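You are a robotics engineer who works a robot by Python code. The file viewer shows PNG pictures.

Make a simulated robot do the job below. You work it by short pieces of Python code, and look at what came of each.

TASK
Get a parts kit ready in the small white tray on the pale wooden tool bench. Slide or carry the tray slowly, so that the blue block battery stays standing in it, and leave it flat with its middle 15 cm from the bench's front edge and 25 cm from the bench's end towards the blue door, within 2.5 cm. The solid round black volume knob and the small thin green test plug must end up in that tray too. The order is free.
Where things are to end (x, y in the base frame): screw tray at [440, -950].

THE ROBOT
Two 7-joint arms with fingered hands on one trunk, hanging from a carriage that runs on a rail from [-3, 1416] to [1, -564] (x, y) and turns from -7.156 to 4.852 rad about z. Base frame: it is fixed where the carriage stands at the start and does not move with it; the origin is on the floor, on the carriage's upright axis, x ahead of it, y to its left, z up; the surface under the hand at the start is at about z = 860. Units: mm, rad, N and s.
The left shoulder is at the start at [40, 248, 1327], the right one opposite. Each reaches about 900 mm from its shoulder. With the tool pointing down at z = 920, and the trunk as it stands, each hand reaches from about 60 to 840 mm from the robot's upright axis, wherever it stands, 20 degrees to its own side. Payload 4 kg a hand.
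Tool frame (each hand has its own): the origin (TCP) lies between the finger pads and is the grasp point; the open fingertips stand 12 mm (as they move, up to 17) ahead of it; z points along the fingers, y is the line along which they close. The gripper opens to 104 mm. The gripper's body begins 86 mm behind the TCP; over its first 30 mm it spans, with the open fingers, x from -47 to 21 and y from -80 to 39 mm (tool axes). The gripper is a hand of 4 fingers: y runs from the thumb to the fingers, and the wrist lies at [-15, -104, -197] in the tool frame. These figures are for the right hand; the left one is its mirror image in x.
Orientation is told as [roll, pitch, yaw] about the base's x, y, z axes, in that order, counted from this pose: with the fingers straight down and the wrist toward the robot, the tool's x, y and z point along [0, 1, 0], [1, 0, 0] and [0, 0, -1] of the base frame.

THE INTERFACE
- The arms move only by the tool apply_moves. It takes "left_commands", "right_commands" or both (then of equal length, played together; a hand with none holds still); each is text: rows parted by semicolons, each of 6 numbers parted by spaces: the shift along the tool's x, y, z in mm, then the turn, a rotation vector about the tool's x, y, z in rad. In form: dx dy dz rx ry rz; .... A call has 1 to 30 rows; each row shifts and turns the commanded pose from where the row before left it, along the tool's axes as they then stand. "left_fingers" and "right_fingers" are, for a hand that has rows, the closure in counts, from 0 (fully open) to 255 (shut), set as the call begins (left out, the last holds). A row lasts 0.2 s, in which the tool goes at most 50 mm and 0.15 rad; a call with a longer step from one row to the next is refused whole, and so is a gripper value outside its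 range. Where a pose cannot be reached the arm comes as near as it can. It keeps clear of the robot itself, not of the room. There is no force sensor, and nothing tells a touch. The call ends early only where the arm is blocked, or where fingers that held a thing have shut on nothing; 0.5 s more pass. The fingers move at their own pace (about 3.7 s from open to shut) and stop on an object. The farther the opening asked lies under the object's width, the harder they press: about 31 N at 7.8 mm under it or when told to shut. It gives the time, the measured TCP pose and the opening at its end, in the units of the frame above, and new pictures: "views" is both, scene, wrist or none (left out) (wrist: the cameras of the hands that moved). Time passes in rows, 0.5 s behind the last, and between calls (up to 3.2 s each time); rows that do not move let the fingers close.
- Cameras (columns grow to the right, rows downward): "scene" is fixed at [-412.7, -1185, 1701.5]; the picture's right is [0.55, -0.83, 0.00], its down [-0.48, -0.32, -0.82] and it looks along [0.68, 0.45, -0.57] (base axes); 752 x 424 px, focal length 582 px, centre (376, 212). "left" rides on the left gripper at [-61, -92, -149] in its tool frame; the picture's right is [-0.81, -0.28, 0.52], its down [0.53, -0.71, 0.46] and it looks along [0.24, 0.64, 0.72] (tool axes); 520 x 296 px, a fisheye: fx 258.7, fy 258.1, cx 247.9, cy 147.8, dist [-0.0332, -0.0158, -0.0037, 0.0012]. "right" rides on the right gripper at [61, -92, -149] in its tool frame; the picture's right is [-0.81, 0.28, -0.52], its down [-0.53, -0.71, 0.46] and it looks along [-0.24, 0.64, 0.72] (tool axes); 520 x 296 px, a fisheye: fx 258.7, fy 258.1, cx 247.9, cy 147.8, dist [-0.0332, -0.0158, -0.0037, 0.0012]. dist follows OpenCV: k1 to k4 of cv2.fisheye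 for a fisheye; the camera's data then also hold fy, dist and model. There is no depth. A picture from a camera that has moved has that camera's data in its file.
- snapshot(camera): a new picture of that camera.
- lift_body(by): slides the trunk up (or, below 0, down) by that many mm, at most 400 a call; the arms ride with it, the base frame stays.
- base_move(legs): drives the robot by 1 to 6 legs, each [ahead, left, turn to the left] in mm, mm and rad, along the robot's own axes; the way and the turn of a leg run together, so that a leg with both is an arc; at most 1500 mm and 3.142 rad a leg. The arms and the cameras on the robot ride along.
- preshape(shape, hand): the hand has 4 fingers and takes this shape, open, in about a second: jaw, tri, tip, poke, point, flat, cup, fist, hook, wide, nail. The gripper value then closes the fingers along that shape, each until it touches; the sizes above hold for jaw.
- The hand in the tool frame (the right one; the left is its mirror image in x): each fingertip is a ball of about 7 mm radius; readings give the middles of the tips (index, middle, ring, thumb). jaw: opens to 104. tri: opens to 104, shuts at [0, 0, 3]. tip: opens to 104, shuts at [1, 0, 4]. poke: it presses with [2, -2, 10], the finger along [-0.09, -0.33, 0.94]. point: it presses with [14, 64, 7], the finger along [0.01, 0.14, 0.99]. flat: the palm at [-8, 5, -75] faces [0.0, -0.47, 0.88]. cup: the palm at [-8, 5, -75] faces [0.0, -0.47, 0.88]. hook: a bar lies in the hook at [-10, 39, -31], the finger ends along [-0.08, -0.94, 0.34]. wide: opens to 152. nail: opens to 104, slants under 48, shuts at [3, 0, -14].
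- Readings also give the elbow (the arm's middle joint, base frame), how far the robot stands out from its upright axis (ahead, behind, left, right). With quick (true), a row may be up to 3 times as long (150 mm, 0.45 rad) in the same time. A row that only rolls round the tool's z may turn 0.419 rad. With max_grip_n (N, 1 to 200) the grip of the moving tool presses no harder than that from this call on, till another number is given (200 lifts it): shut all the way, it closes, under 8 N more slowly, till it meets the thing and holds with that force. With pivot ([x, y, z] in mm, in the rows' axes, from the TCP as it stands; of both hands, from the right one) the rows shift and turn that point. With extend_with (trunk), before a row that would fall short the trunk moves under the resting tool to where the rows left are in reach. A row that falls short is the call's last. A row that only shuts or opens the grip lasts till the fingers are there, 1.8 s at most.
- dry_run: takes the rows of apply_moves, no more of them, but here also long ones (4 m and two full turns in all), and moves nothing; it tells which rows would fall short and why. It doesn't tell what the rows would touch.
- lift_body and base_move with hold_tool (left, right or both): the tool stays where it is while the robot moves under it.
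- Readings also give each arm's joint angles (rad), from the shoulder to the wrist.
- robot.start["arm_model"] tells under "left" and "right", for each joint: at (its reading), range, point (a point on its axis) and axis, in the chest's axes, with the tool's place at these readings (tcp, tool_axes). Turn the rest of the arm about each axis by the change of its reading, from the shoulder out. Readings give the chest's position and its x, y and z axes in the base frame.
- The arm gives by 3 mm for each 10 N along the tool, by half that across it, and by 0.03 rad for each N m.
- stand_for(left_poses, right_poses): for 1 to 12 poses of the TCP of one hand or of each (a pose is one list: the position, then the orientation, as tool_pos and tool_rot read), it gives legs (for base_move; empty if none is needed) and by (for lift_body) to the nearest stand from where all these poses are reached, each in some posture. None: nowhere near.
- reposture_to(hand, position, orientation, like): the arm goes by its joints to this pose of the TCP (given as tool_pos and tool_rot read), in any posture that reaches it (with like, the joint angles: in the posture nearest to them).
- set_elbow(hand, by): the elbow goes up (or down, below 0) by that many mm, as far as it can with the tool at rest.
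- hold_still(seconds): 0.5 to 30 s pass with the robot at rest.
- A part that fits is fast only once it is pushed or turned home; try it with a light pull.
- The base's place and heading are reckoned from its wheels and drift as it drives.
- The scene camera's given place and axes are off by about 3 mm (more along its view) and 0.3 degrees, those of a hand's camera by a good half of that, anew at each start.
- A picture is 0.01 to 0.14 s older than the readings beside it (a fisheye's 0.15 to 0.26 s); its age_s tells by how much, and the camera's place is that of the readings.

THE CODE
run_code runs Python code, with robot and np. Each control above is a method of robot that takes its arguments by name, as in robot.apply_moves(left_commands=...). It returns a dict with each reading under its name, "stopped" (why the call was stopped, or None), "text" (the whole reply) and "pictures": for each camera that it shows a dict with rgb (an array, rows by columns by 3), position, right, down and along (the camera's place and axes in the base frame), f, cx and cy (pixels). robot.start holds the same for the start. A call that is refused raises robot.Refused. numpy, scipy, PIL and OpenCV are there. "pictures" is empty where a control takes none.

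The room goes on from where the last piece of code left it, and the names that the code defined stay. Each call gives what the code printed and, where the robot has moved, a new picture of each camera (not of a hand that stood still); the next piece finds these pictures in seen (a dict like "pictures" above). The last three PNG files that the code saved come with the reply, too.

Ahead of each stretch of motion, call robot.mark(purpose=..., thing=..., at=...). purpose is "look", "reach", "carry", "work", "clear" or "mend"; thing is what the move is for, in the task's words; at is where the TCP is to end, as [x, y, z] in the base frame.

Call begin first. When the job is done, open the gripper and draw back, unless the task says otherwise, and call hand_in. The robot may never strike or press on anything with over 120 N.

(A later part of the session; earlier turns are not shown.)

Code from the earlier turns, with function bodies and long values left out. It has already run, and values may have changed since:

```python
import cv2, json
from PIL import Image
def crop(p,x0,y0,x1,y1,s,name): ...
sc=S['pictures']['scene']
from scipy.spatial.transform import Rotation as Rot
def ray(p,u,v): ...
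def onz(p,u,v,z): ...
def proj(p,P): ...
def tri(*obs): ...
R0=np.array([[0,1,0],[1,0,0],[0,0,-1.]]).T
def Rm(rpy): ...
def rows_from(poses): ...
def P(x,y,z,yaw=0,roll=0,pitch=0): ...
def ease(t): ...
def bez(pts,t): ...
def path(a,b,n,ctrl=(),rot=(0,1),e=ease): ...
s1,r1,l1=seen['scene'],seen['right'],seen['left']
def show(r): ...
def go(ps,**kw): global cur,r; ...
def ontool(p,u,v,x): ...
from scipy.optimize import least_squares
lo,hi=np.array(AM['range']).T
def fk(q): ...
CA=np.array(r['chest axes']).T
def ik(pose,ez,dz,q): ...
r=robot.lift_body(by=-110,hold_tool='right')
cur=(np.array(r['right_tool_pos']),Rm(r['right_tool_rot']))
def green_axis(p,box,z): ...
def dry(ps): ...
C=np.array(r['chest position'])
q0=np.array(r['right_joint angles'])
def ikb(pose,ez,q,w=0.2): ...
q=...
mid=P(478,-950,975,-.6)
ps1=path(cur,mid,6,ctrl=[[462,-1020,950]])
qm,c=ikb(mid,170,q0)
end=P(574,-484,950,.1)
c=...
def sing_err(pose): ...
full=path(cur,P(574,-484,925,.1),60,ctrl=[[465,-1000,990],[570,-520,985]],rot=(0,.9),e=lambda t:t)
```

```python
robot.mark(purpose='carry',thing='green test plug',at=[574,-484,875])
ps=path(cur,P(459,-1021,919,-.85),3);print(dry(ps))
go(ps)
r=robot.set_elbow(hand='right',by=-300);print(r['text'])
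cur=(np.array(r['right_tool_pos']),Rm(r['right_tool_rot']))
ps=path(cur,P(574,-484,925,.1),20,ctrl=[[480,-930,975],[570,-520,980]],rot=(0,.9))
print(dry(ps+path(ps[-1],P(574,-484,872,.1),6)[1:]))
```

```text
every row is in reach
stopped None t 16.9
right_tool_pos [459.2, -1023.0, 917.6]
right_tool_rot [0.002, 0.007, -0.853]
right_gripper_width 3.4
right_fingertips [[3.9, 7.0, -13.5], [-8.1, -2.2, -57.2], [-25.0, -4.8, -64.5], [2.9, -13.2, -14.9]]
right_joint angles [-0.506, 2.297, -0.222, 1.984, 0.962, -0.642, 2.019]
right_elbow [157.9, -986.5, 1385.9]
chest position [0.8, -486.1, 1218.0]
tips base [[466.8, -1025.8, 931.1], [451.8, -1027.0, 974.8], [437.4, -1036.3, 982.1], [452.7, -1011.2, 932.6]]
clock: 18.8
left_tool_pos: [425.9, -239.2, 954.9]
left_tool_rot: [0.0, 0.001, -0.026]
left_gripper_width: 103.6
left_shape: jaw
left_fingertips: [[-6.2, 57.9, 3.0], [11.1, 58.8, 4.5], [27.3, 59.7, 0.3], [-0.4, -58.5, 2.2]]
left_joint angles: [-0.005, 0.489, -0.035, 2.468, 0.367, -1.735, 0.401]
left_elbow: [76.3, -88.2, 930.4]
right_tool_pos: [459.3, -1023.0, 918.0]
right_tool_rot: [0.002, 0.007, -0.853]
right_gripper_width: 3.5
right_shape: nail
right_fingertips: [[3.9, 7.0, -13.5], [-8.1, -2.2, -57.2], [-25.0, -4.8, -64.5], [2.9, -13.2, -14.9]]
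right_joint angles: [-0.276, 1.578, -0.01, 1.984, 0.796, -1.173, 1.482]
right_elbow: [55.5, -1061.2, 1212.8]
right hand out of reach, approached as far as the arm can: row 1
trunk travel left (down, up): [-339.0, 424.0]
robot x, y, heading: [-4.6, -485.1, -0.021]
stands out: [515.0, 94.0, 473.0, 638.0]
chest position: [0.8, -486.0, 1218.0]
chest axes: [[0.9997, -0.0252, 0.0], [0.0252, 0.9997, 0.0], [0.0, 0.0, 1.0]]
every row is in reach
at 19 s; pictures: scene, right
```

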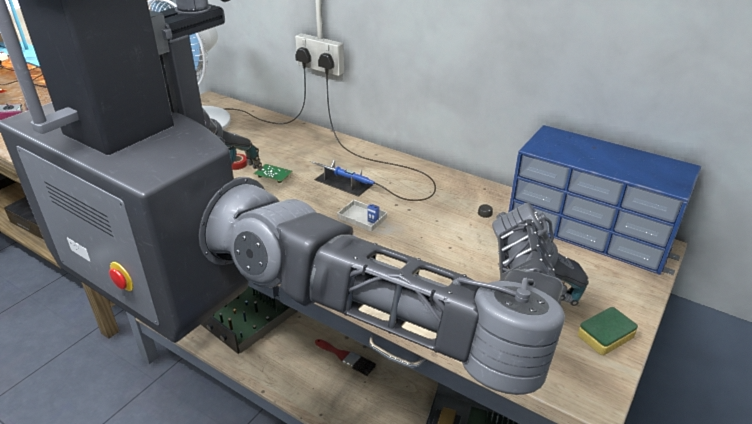

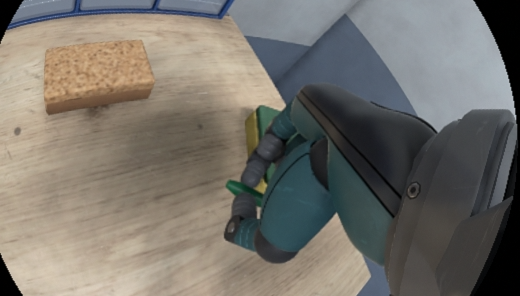

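```python
d=dry(ps+[P(574,-484,872,.1),P(574,-484,950,.1),P(738,-752,950,.6),P(738,-752,875,.6),P(738,-752,950,.6),P(546,-494,950,.9),P(546,-494,880,.9),P(549,-508,920,0),P(549,-508,875,0),P(440,-950,875,0)]);print(d)
print([p[0].round().astype(int).tolist() for p in ps])
if 'every' in d:
    go(ps)
```

```text
every row is in reach
[[459, -1023, 918], [460, -1020, 920], [462, -1009, 925], [466, -992, 932], [471, -969, 938], [477, -941, 945], [484, -909, 950], [492, -873, 955], [501, -834, 959], [509, -794, 961], [518, -753, 963], [527, -712, 964], [536, -671, 963], [544, -633, 961], [552, -597, 958], [559, -564, 954], [564, -536, 949], [569, -512, 942], [572, -496, 935], [574, -487, 928], [574, -484, 925]]
stopped None t 23.6
right_tool_pos [572.8, -483.9, 923.8]
right_tool_rot [0.003, -0.003, 0.103]
right_gripper_width 4.3
right_fingertips [[4.2, 6.8, -14.3], [-8.1, -2.2, -57.2], [-25.0, -4.8, -64.5], [2.2, -12.9, -15.0]]
right_joint angles [0.843, 0.236, -0.981, 1.674, 0.339, -1.522, 0.873]
right_elbow [281.5, -791.2, 1016.0]
chest position [0.3, -485.6, 1217.0]
tips base [[579.1, -479.1, 938.1], [571.3, -492.4, 981.0], [570.4, -509.5, 988.2], [559.7, -483.1, 938.8]]
at 24 s; pictures: scene, right
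```

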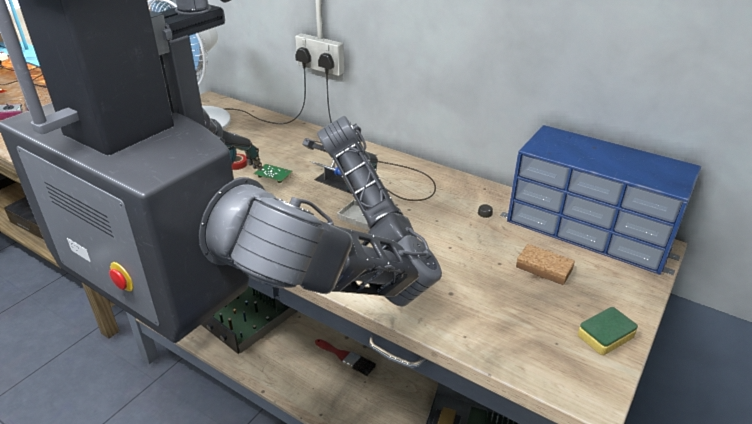

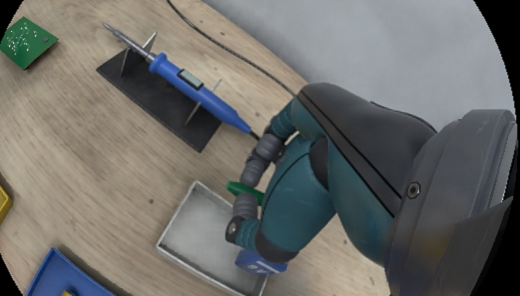

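```python
r6=seen['right'];l6=robot.snapshot(camera='left')['pictures']['left']
crop(r6,140,160,310,296,7,'a.png');crop(l6,330,0,500,100,8,'b.png')
for Q in ([585,-459,879],[587,-559,879],[516,-559,879],[515,-459,879]):
    print((proj(r6,Q)-[140,160])*7,(proj(l6,Q)-[330,0])*8)
```

```text
[425.9 171.5] [344.7 230. ]
[1025.5  561.6] [677.1  17.2]
[ 858.  1018.7] [952.3 179.3]
[142.2 639.4] [623.8 422.8]
at 24 s; pictures: a.png, b.png
```

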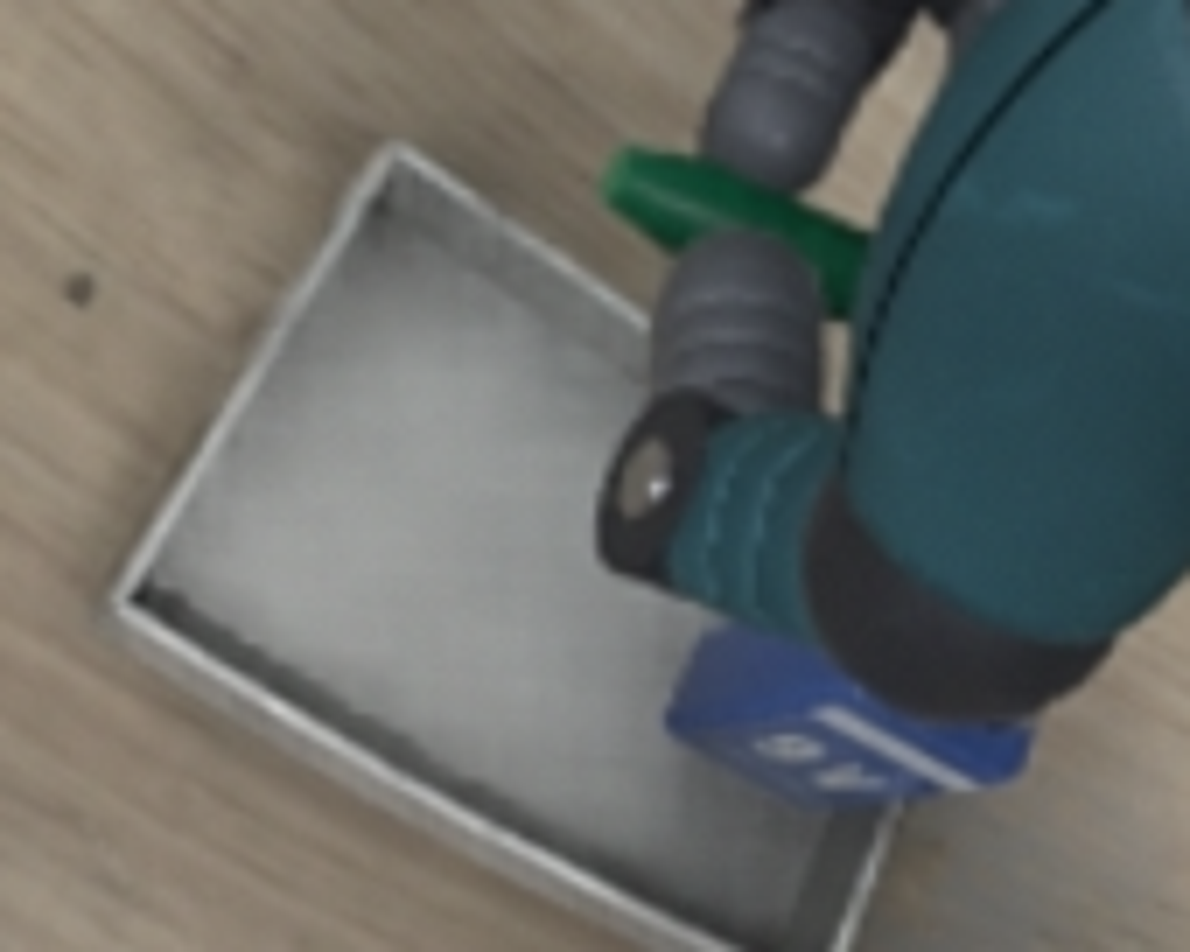

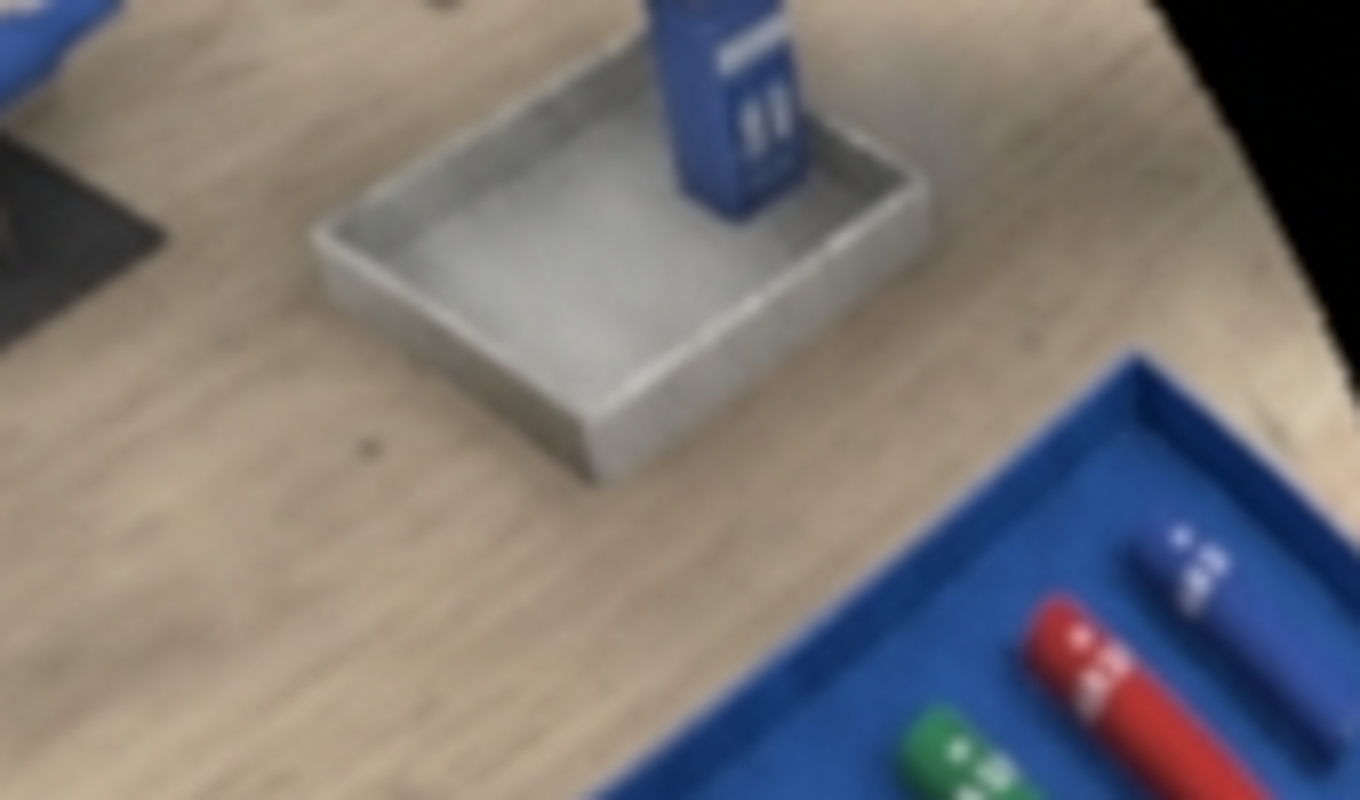

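```python
A=lambda u,v:(r6,140+u/7,160+v/7);B=lambda u,v:(l6,330+u/8,v/8);D=lambda u,v:(r1,u/7,10+v/7)
print('far-left',tri(A(395,147),B(318,237)),tri(A(395,147),D(262,110)),onz(*A(395,147),879))
print('near-left',tri(A(120,600),B(592,420)),tri(A(120,600),D(115,226)),onz(*A(120,600),879))
print('spot',tri(A(79,290),B(369,447)),tri(A(79,290),(l1,225+12.2,120+67)))
print('bat foot',tri(A(666,722),B(738,224)),onz(*A(666,722),863),onz(*A(705,632),863))
print('bat top',onz(*A(1020,780),909), 'end wall',onz(*A(860,900),879))
pm=np.array(r['right_tool_pos']);Rmm=Rm(r['right_tool_rot'])
print('plug',onz(*A(615,175),938.5),onz(*A(850,272),938.5))
```

```text
far-left (array([ 585. , -453.6,  880.3]), [0.6, 0.6]) (array([ 589.4, -454.9,  871.9]), [0.1, 0.1]) [ 585.2 -454.1  879. ]
near-left (array([ 517.2, -454.3,  880.9]), [0.3, 0.3]) (array([ 519.1, -455.5,  872.7]), [0.2, 0.2]) [ 517.4 -454.8  879. ]
spot (array([ 550.4, -431.7,  866.7]), [1.1, 1.1]) (array([ 553.2, -434. ,  863. ]), [2.6, 2.6])
bat foot (array([ 543.1, -521.9,  870. ]), [0.1, 0.1]) [ 545.4 -525.1  863. ] [ 559.6 -525.   863. ]
bat top [ 544.  -548.8  909. ] end wall [ 530.9 -552.7  879. ]
plug [ 562.1 -465.9  938.5] [ 568.6 -491.   938.5]
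at 24 s; pictures: none, as the robot has not moved
```

```python
ps=path(cur,P(573,-484,872.5,.1),7);d=dry(ps);print(d)
if 'every' in d:
    go(ps,views='wrist')
    crop(r['pictures']['right'],170,110,330,280,6,'a.png')
    lq=robot.snapshot(camera='left')['pictures']['left'];crop(lq,330,0,500,100,7,'b.png')
```

```text
every row is in reach
stopped None t 25.5
right_tool_pos [572.7, -482.1, 873.0]
right_tool_rot [0.001, -0.005, 0.103]
right_gripper_width 4.3
right_fingertips [[4.2, 6.8, -14.3], [-8.1, -2.2, -57.2], [-25.0, -4.8, -64.5], [2.2, -12.9, -15.0]]
right_joint angles [0.778, 0.236, -1.018, 1.614, 0.279, -1.421, 0.89]
right_elbow [271.3, -790.7, 998.3]
chest position [0.3, -485.7, 1217.0]
tips base [[579.0, -477.2, 887.3], [571.1, -490.5, 930.2], [570.2, -507.6, 937.5], [559.6, -481.3, 887.9]]
at 25 s; pictures: scene, right, a.png, b.png
```

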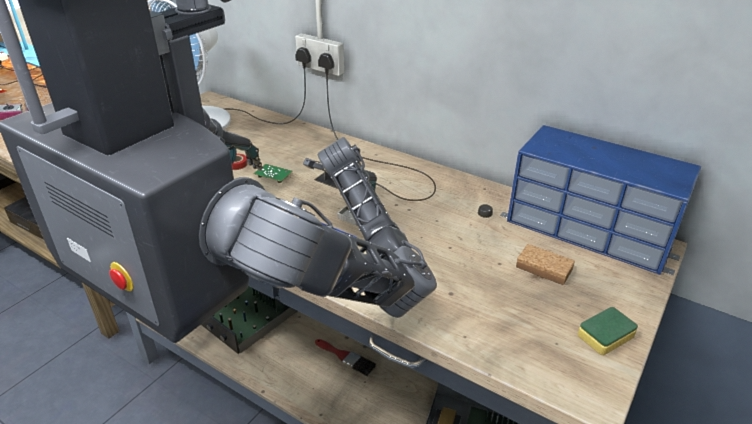

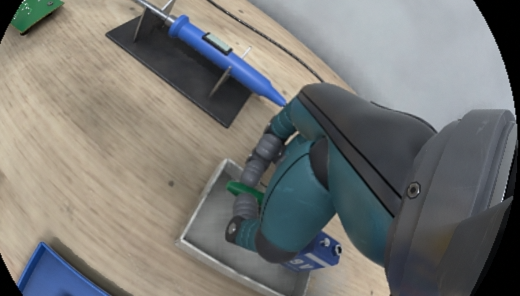

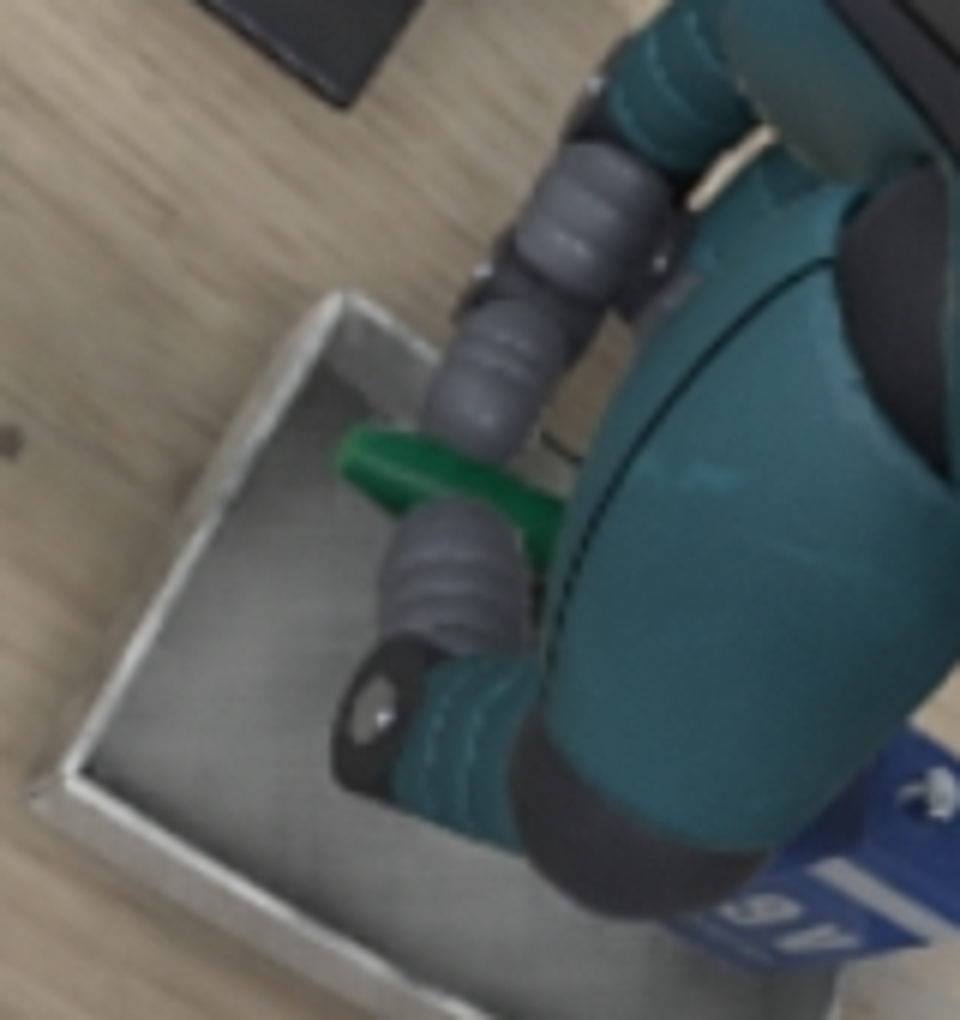

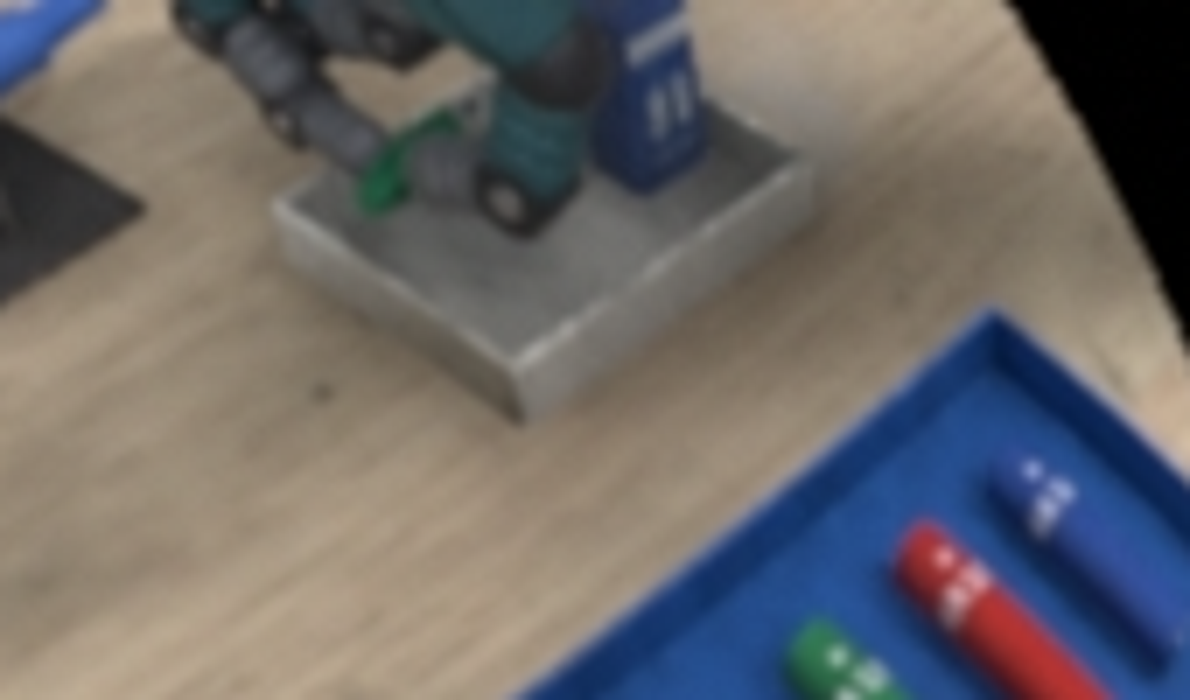

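```python
robot.mark(purpose='clear',thing='green test plug',at=[573,-484,870])
t=P(573,-484,870,.1)
go([cur,t,t,t],right_fingers=210)
lq=robot.snapshot(camera='left')['pictures']['left'];crop(lq,330,0,500,100,7,'b.png')
```

```text
stopped None t 26.6
right_tool_pos [570.5, -482.2, 868.5]
right_tool_rot [0.001, -0.005, 0.103]
right_gripper_width 18.9
right_fingertips [[3.0, 17.4, -12.8], [-9.0, -4.7, -48.6], [-25.2, -7.0, -56.9], [2.1, -18.2, -15.0]]
right_joint angles [0.784, 0.244, -1.033, 1.609, 0.284, -1.407, 0.902]
right_elbow [271.5, -792.9, 1006.4]
chest position [0.8, -486.2, 1218.4]
tips base [[587.4, -477.4, 881.4], [566.5, -491.7, 917.1], [565.9, -508.1, 925.3], [552.1, -482.0, 883.4]]
at 27 s; pictures: scene, right, b.png
```

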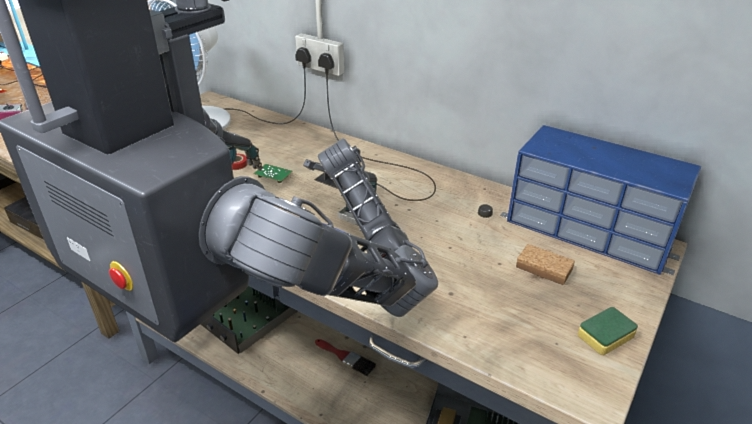

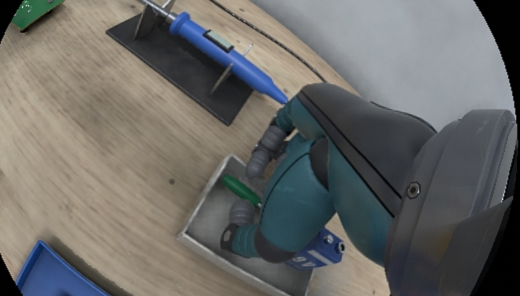

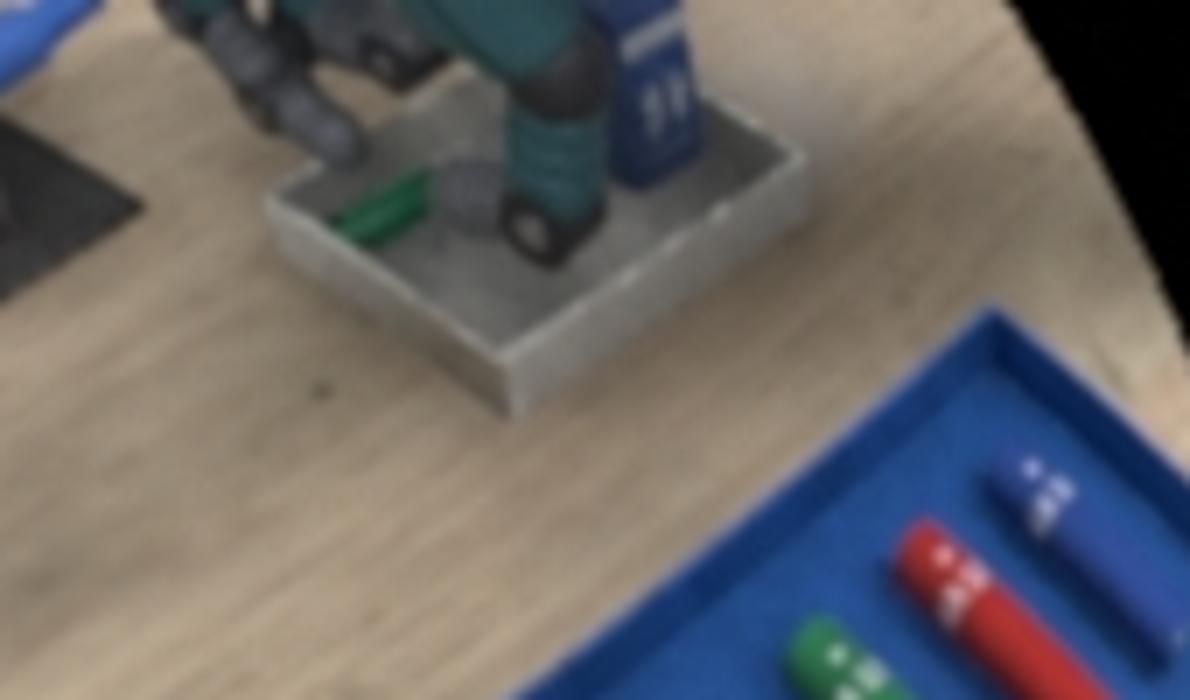

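```python
print(green_axis(seen['right'],(200,160,280,220),867.5))
print('knob',onz(*D(1142,267),870),'cab',onz(*D(1283,375),861))
ps=path(cur,P(738,-750,930,.1,roll=-.15),15,ctrl=[[573,-480,975],[690,-670,975]],rot=(.1,.9))
print([p[0].round().astype(int).tolist() for p in ps])
d=dry(ps+path(ps[-1],P(738,-752,876,.1,roll=-.15),6)[1:]);print(d)
if 'every' in d:
    robot.mark(purpose='reach',thing='black volume knob',at=[738,-751,877])
    go(ps)
    r=robot.preshape(shape='tip',hand='right');show(r)
```

```text
(array([ 576.8, -478.6,  867.5]), np.float64(-89.56692747664552), 419)
knob [ 736.6 -752.   870. ] cab [ 738.2 -812.3  861. ]
[[573, -484, 870], [573, -484, 875], [574, -485, 887], [578, -492, 906], [588, -506, 924], [602, -528, 940], [619, -555, 950], [637, -584, 956], [656, -615, 958], [674, -645, 958], [691, -673, 954], [707, -699, 949], [720, -720, 943], [730, -736, 937], [736, -746, 932], [738, -750, 930]]
every row is in reach
stopped None t 30.0
right_tool_pos [735.2, -748.9, 930.6]
right_tool_rot [-0.149, -0.004, 0.101]
right_gripper_width 18.9
right_fingertips [[3.0, 17.4, -12.8], [-9.7, -3.0, -46.4], [-25.0, -6.7, -56.0], [2.7, -16.7, -15.1]]
right_joint angles [1.023, 0.449, -0.808, 1.14, 0.585, -1.178, 0.29]
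right_elbow [301.6, -864.1, 1076.8]
chest position [1.8, -485.2, 1217.7]
tips base [[752.0, -742.3, 942.9], [732.3, -751.9, 977.9], [730.0, -765.9, 989.7], [718.0, -745.7, 945.1]]
stopped None t 30.9
right_tool_pos [734.9, -748.9, 930.5]
right_tool_rot [-0.149, -0.004, 0.101]
right_gripper_width 95.5
right_fingertips [[-0.7, 57.5, 3.4], [-9.7, -3.0, -46.4], [-25.0, -6.7, -56.0], [0.8, -57.9, 1.5]]
right_joint angles [1.021, 0.45, -0.808, 1.141, 0.585, -1.178, 0.29]
right_elbow [301.6, -864.1, 1076.8]
chest position [1.8, -485.3, 1217.7]
tips base [[792.2, -744.3, 927.5], [732.0, -751.9, 977.8], [729.7, -765.9, 989.6], [677.2, -754.2, 928.7]]
at 31 s; pictures: scene, right
```

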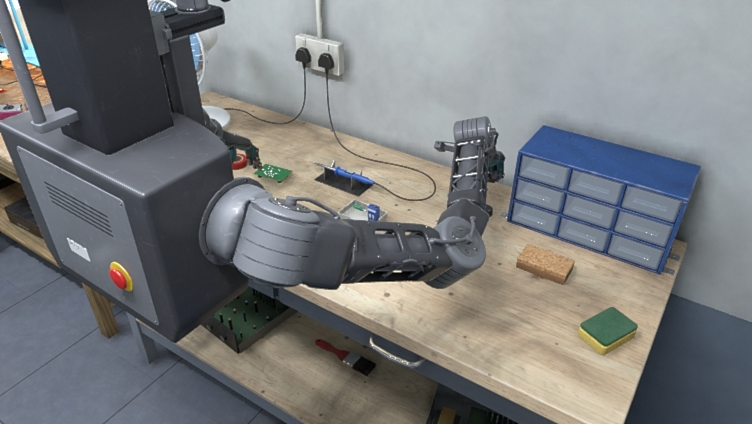

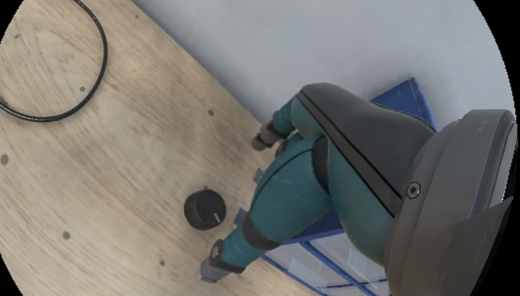

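```python
r7=seen['right'];crop(r7,170,175,240,245,12,'a.png')
def sil(p,box,thr):
    x0,y0,x1,y1=box;g=cv2.resize(p['rgb'][y0:y1,x0:x1].mean(2).astype(np.float32),None,fx=8,fy=8,interpolation=cv2.INTER_CUBIC)
    cs,_=cv2.findContours((g<thr).astype(np.uint8),cv2.RETR_EXTERNAL,cv2.CHAIN_APPROX_NONE)
    c=max(cs,key=cv2.contourArea)[:,0,:];return (c+.5)/8+[x0,y0]
ang=np.linspace(0,2*np.pi,48,endpoint=False);U=np.c_[np.cos(ang),np.sin(ang)]
def sup(p,x):
    cx,cy,rad,h=x
    Q=[[cx+rr*u[0],cy+rr*u[1],z] for u in U for z,rr in ((860.5,rad),(860.5+h-1.5,rad*.95),(860.5+h,rad*.95-1.5))]
    return (np.array([proj(p,q) for q in Q])@U.T).max(0)
obs=[(r7,sil(r7,(178,183,231,235),110)),(r1,sil(r1,(150,36,176,60),110)),(sc,sil(sc,(473,200,498,222),125))]
for p,c in obs:
    h=(c@U.T).max(0);s=least_squares(lambda x:sup(p,x)-h,[738,-750,17,18]);print(s.x,s.cost)
```

```text
[ 745.4 -756.6   25.1   13. ] 36.95737862715994
[ 739.5 -752.3   18.4   16.8] 0.26471674383458815
[ 739.7 -749.4   18.    16.8] 0.2056162143932131
at 31 s; pictures: a.png
```

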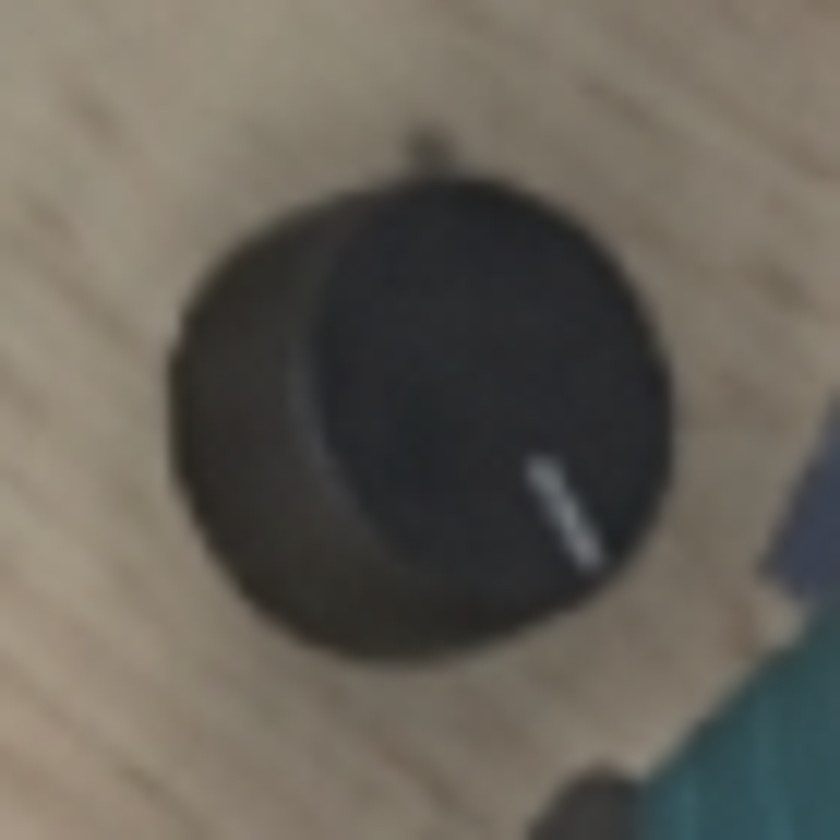

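```python
for thr in (68,78):
    c=sil(r7,(178,189,229,233),thr);h=(c@U.T).max(0);s=least_squares(lambda x:sup(r7,x)-h,[738,-750,17,18]);print(s.x,s.cost)
crop(r7,190,110,300,296,5,'a.png')
print([(proj(r7,q)-[190,110])*5 for q in ([792.2,-744.3,927.5],[677.2,-754.2,928.7])])
```

```text
[ 742.4 -751.4   18.5   17.2] 0.5740528369457055
[ 742.4 -751.4   18.8   17.1] 0.41124947293576236
[array([352.9, 176.5]), array([120.9, 816.1])]
at 31 s; pictures: a.png
```

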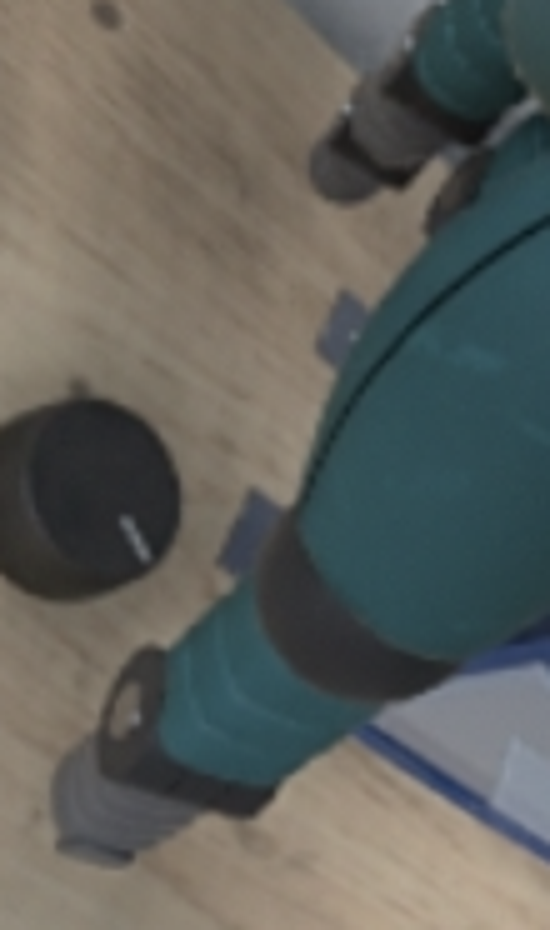

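```python
ps=path(cur,P(743.5,-753.2,875.5,.1,roll=-.15),9);d=dry(ps);print(d)
if 'every' in d:
    robot.mark(purpose='reach',thing='black volume knob',at=[742,-752,875])
    go(ps,right_fingers=135,max_grip_n=8)
```

```text
every row is in reach
stopped None t 33.2
right_tool_pos [743.5, -751.4, 875.1]
right_tool_rot [-0.149, -0.004, 0.101]
right_gripper_width 48.6
right_fingertips [[0.3, 31.0, 2.6], [-9.7, -3.0, -46.4], [-25.3, -6.7, -55.0], [0.2, -33.1, 3.1]]
right_joint angles [0.981, 0.403, -0.82, 1.021, 0.555, -1.054, 0.272]
right_elbow [296.6, -849.2, 1064.1]
chest position [1.8, -485.2, 1217.7]
tips base [[774.4, -748.4, 872.6], [740.6, -754.4, 922.4], [738.3, -768.9, 933.2], [710.6, -755.0, 871.9]]
at 33 s; pictures: scene, right
```

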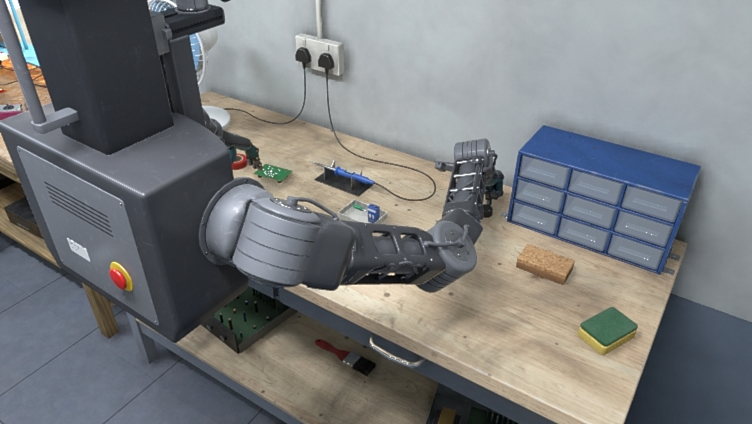

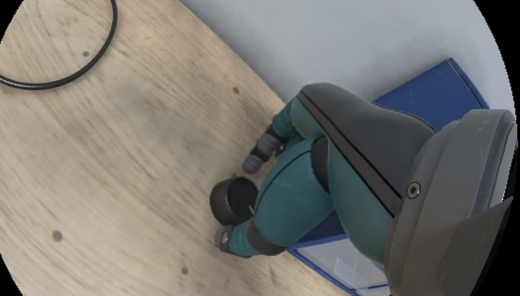

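```python
r8=seen['right']
def overlay(p,box,s,pts,name):
    x0,y0,x1,y1=box
    im=np.array(Image.fromarray(p['rgb']).crop(box).resize(((x1-x0)*s,(y1-y0)*s),Image.BICUBIC))
    im=np.clip(im*1.5,0,255).astype(np.uint8)
    for q in pts:
        u=(proj(p,q)-[x0,y0])*s;cv2.circle(im,(int(u[0]),int(u[1])),3,(255,0,0),-1)
    Image.fromarray(im).save(name)
def tips(r):
    return np.array(r['right_tool_pos'])+np.array(r['right_fingertips'])@Rm(r['right_tool_rot']).T
T=tips(r);m=(T[0]+T[3])/2
overlay(r8,(190,130,300,270),7,[[m[0]+rr*u[0],m[1]+rr*u[1],z] for u in U for z,rr in ((860.5,18),(877,17))]+[T[0],T[3]],'a.png')
```

```text
at 33 s; pictures: a.png
```

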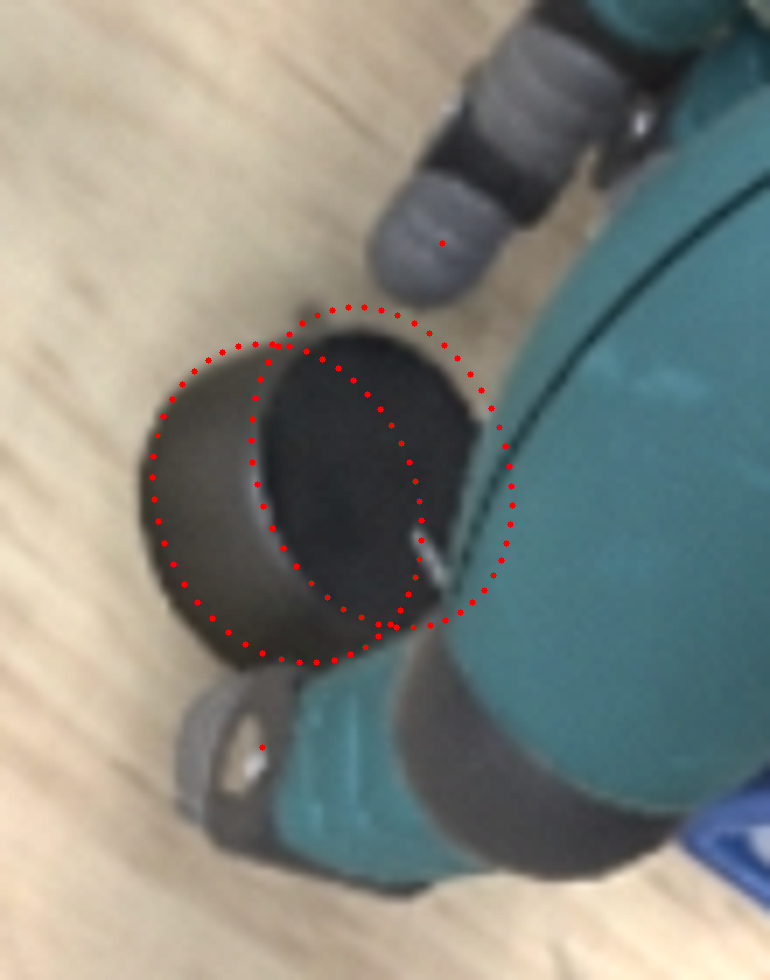

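```python
go([cur,cur],right_fingers=255,max_grip_n=8)
ps=path(cur,P(550,-489,930,.96,roll=-.15),17,ctrl=[[743,-750,970],[575,-505,985]],rot=(.2,.95))
print([p[0].round().astype(int).tolist() for p in ps])
d=dry(ps+path(ps[-1],P(550,-489,877,.96,roll=-.15),7)[1:]);print(d)
if 'every' in d and 29<r['right_gripper_width']<38:
    robot.mark(purpose='carry',thing='black volume knob',at=[549,-489,878])
    go(ps)
```

```text
stopped None t 34.7
right_tool_pos [743.5, -751.5, 875.3]
right_tool_rot [-0.149, -0.004, 0.101]
right_gripper_width 33.6
right_fingertips [[1.2, 22.0, 3.7], [-8.6, -4.8, -51.9], [-24.9, -7.2, -60.2], [0.1, -24.5, 2.9]]
right_joint angles [0.981, 0.405, -0.82, 1.021, 0.553, -1.056, 0.272]
right_elbow [296.6, -849.2, 1064.1]
chest position [1.8, -485.3, 1217.7]
tips base [[765.3, -748.6, 871.6], [738.6, -752.8, 927.9], [737.7, -767.9, 938.5], [719.2, -754.3, 872.3]]
[[744, -753, 876], [743, -753, 879], [742, -751, 889], [738, -744, 903], [729, -731, 918], [717, -714, 931], [702, -692, 942], [685, -667, 950], [667, -642, 956], [648, -615, 960], [630, -589, 962], [612, -564, 961], [595, -542, 959], [579, -522, 954], [567, -506, 948], [557, -495, 940], [552, -490, 933], [550, -489, 930]]
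every row is in reach
stopped None t 38.5
right_tool_pos [548.3, -489.0, 929.1]
right_tool_rot [-0.154, -0.002, 0.964]
right_gripper_width 32.0
right_fingertips [[-1.0, 22.6, 4.3], [-9.3, -3.1, -57.9], [-25.0, -3.0, -65.6], [0.9, -25.1, 2.8]]
right_joint angles [0.874, 0.4, -0.991, 1.747, 0.789, -1.246, 0.017]
right_elbow [279.3, -843.9, 1033.5]
chest position [1.8, -485.3, 1217.8]
tips base [[562.5, -471.4, 925.0], [546.7, -491.8, 987.7], [558.5, -499.9, 997.8], [533.6, -509.4, 926.1]]
at 39 s; pictures: scene, right
```

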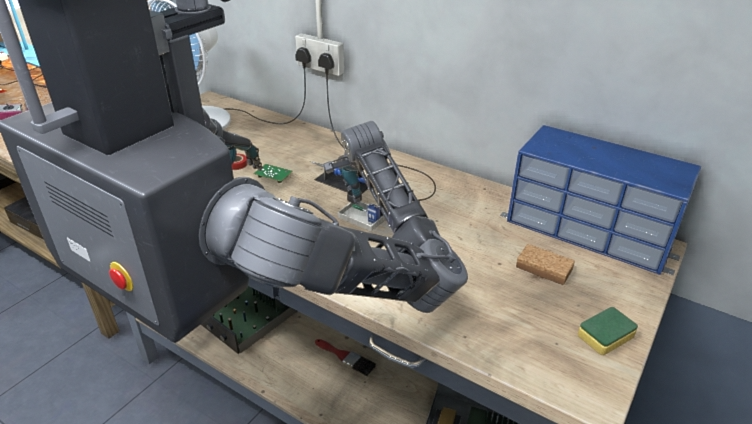

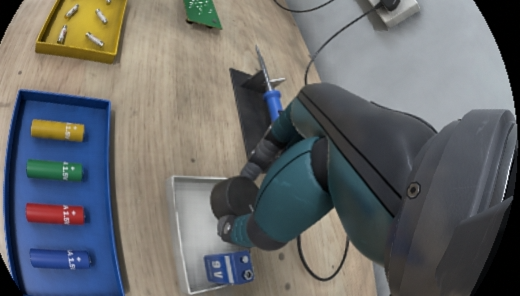

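```python
r9=seen['right'];l9=robot.snapshot(camera='left')['pictures']['left']
crop(r9,150,140,300,296,6,'a.png');crop(l9,330,0,500,100,7,'b.png')
```

```text
at 39 s; pictures: a.png, b.png
```

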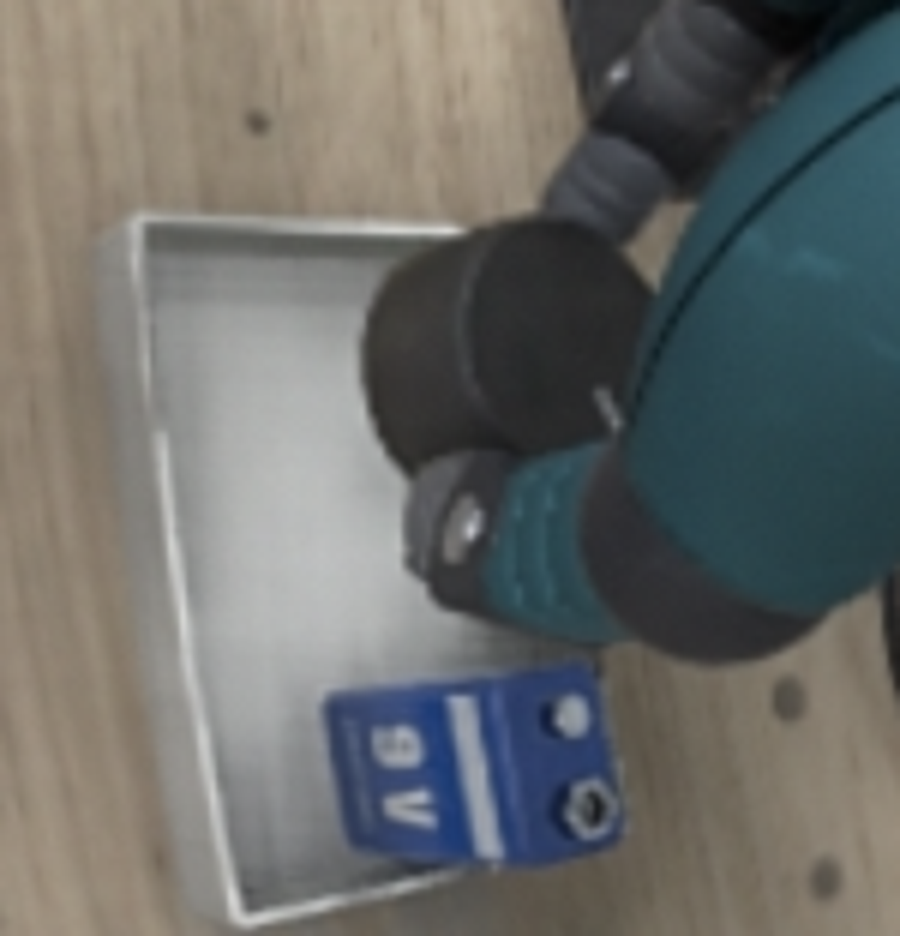

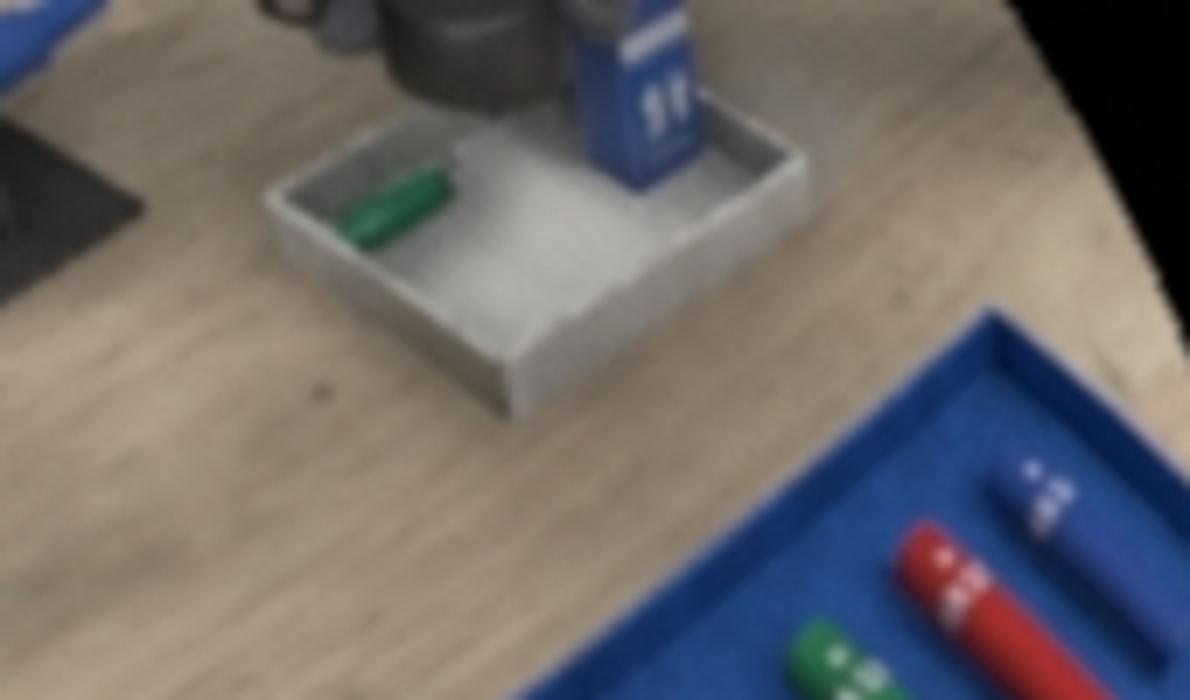

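```python
A=lambda u,v:(r9,150+u/6,140+v/6);B=lambda u,v:(l9,330+u/7,v/7)
print('near-left',tri(A(136,217),B(508,358)),onz(*A(136,217),878))
print('near-right',tri(A(240,921),B(803,157)),onz(*A(240,921),878))
print('left wall',onz(*A(450,231),878),'far-left',onz(*B(268,200),878),onz(*B(508,358),878))
print('bat foot',tri(A(325,695),B(640,192)),onz(*A(325,695),863),'top',[onz(*A(u,v),908) for u,v in [(480,678),(587,660),(628,843),(515,868)]])
print('plug',green_axis(l9,(370,15,400,40),867.5))
pm=np.array(r['right_tool_pos']);Rmm=Rm(r['right_tool_rot'])
print('thumb IP',ontool(*A(462,527),9))
print('thumb MCP',ontool(*A(700,545),0))
```

```text
near-left (array([ 520.9, -457. ,  877.5]), [2.0, 2.0]) [ 518.5 -458.   878. ]
near-right (array([ 520.1, -556.1,  876.2]), [2.3, 2.3]) [ 516.8 -556.3  878. ]
left wall [ 572.8 -459.1  878. ] far-left [ 591.8 -455.3  878. ] [ 522.9 -456.7  878. ]
bat foot (array([ 547.3, -527.3,  864.2]), [2.3, 2.3]) [ 545.4 -528.   863. ] top [array([ 541.6, -526.9,  908. ]), array([ 559.1, -527.6,  908. ]), array([ 559.7, -553.6,  908. ]), array([ 541.1, -552.2,  908. ])]
plug (array([ 580.8, -479.6,  867.5]), np.float64(-89.46247793937886), 84)
thumb IP (array([  9. , -31.6,  -9.9]), array([ 521.7, -509. ,  937.4]))
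thumb MCP (array([  0. , -36.6, -41.9]), array([ 522.1, -515.5,  970.5]))
at 39 s; pictures: none, as the robot has not moved
```

```python
ps=path(cur,P(552,-490,878,.96,roll=-.15),8);d=dry(ps);print(d)
if 'every' in d:
    go(ps)
    lq=robot.snapshot(camera='left')['pictures']['left'];crop(lq,330,0,500,100,7,'b.png')
```

```text
every row is in reach
stopped None t 40.4
right_tool_pos [550.9, -488.4, 876.5]
right_tool_rot [-0.152, -0.001, 0.961]
right_gripper_width 32.0
right_fingertips [[-1.0, 22.6, 4.3], [-9.3, -3.1, -57.9], [-25.0, -3.0, -65.6], [-1.7, -24.7, 3.3]]
right_joint angles [0.808, 0.398, -1.025, 1.686, 0.74, -1.145, -0.012]
right_elbow [267.5, -839.9, 1014.9]
chest position [1.8, -485.3, 1217.9]
tips base [[565.2, -470.8, 872.4], [549.4, -491.2, 935.1], [561.3, -499.4, 945.1], [538.5, -509.9, 873.5]]
at 40 s; pictures: scene, right, b.png
```

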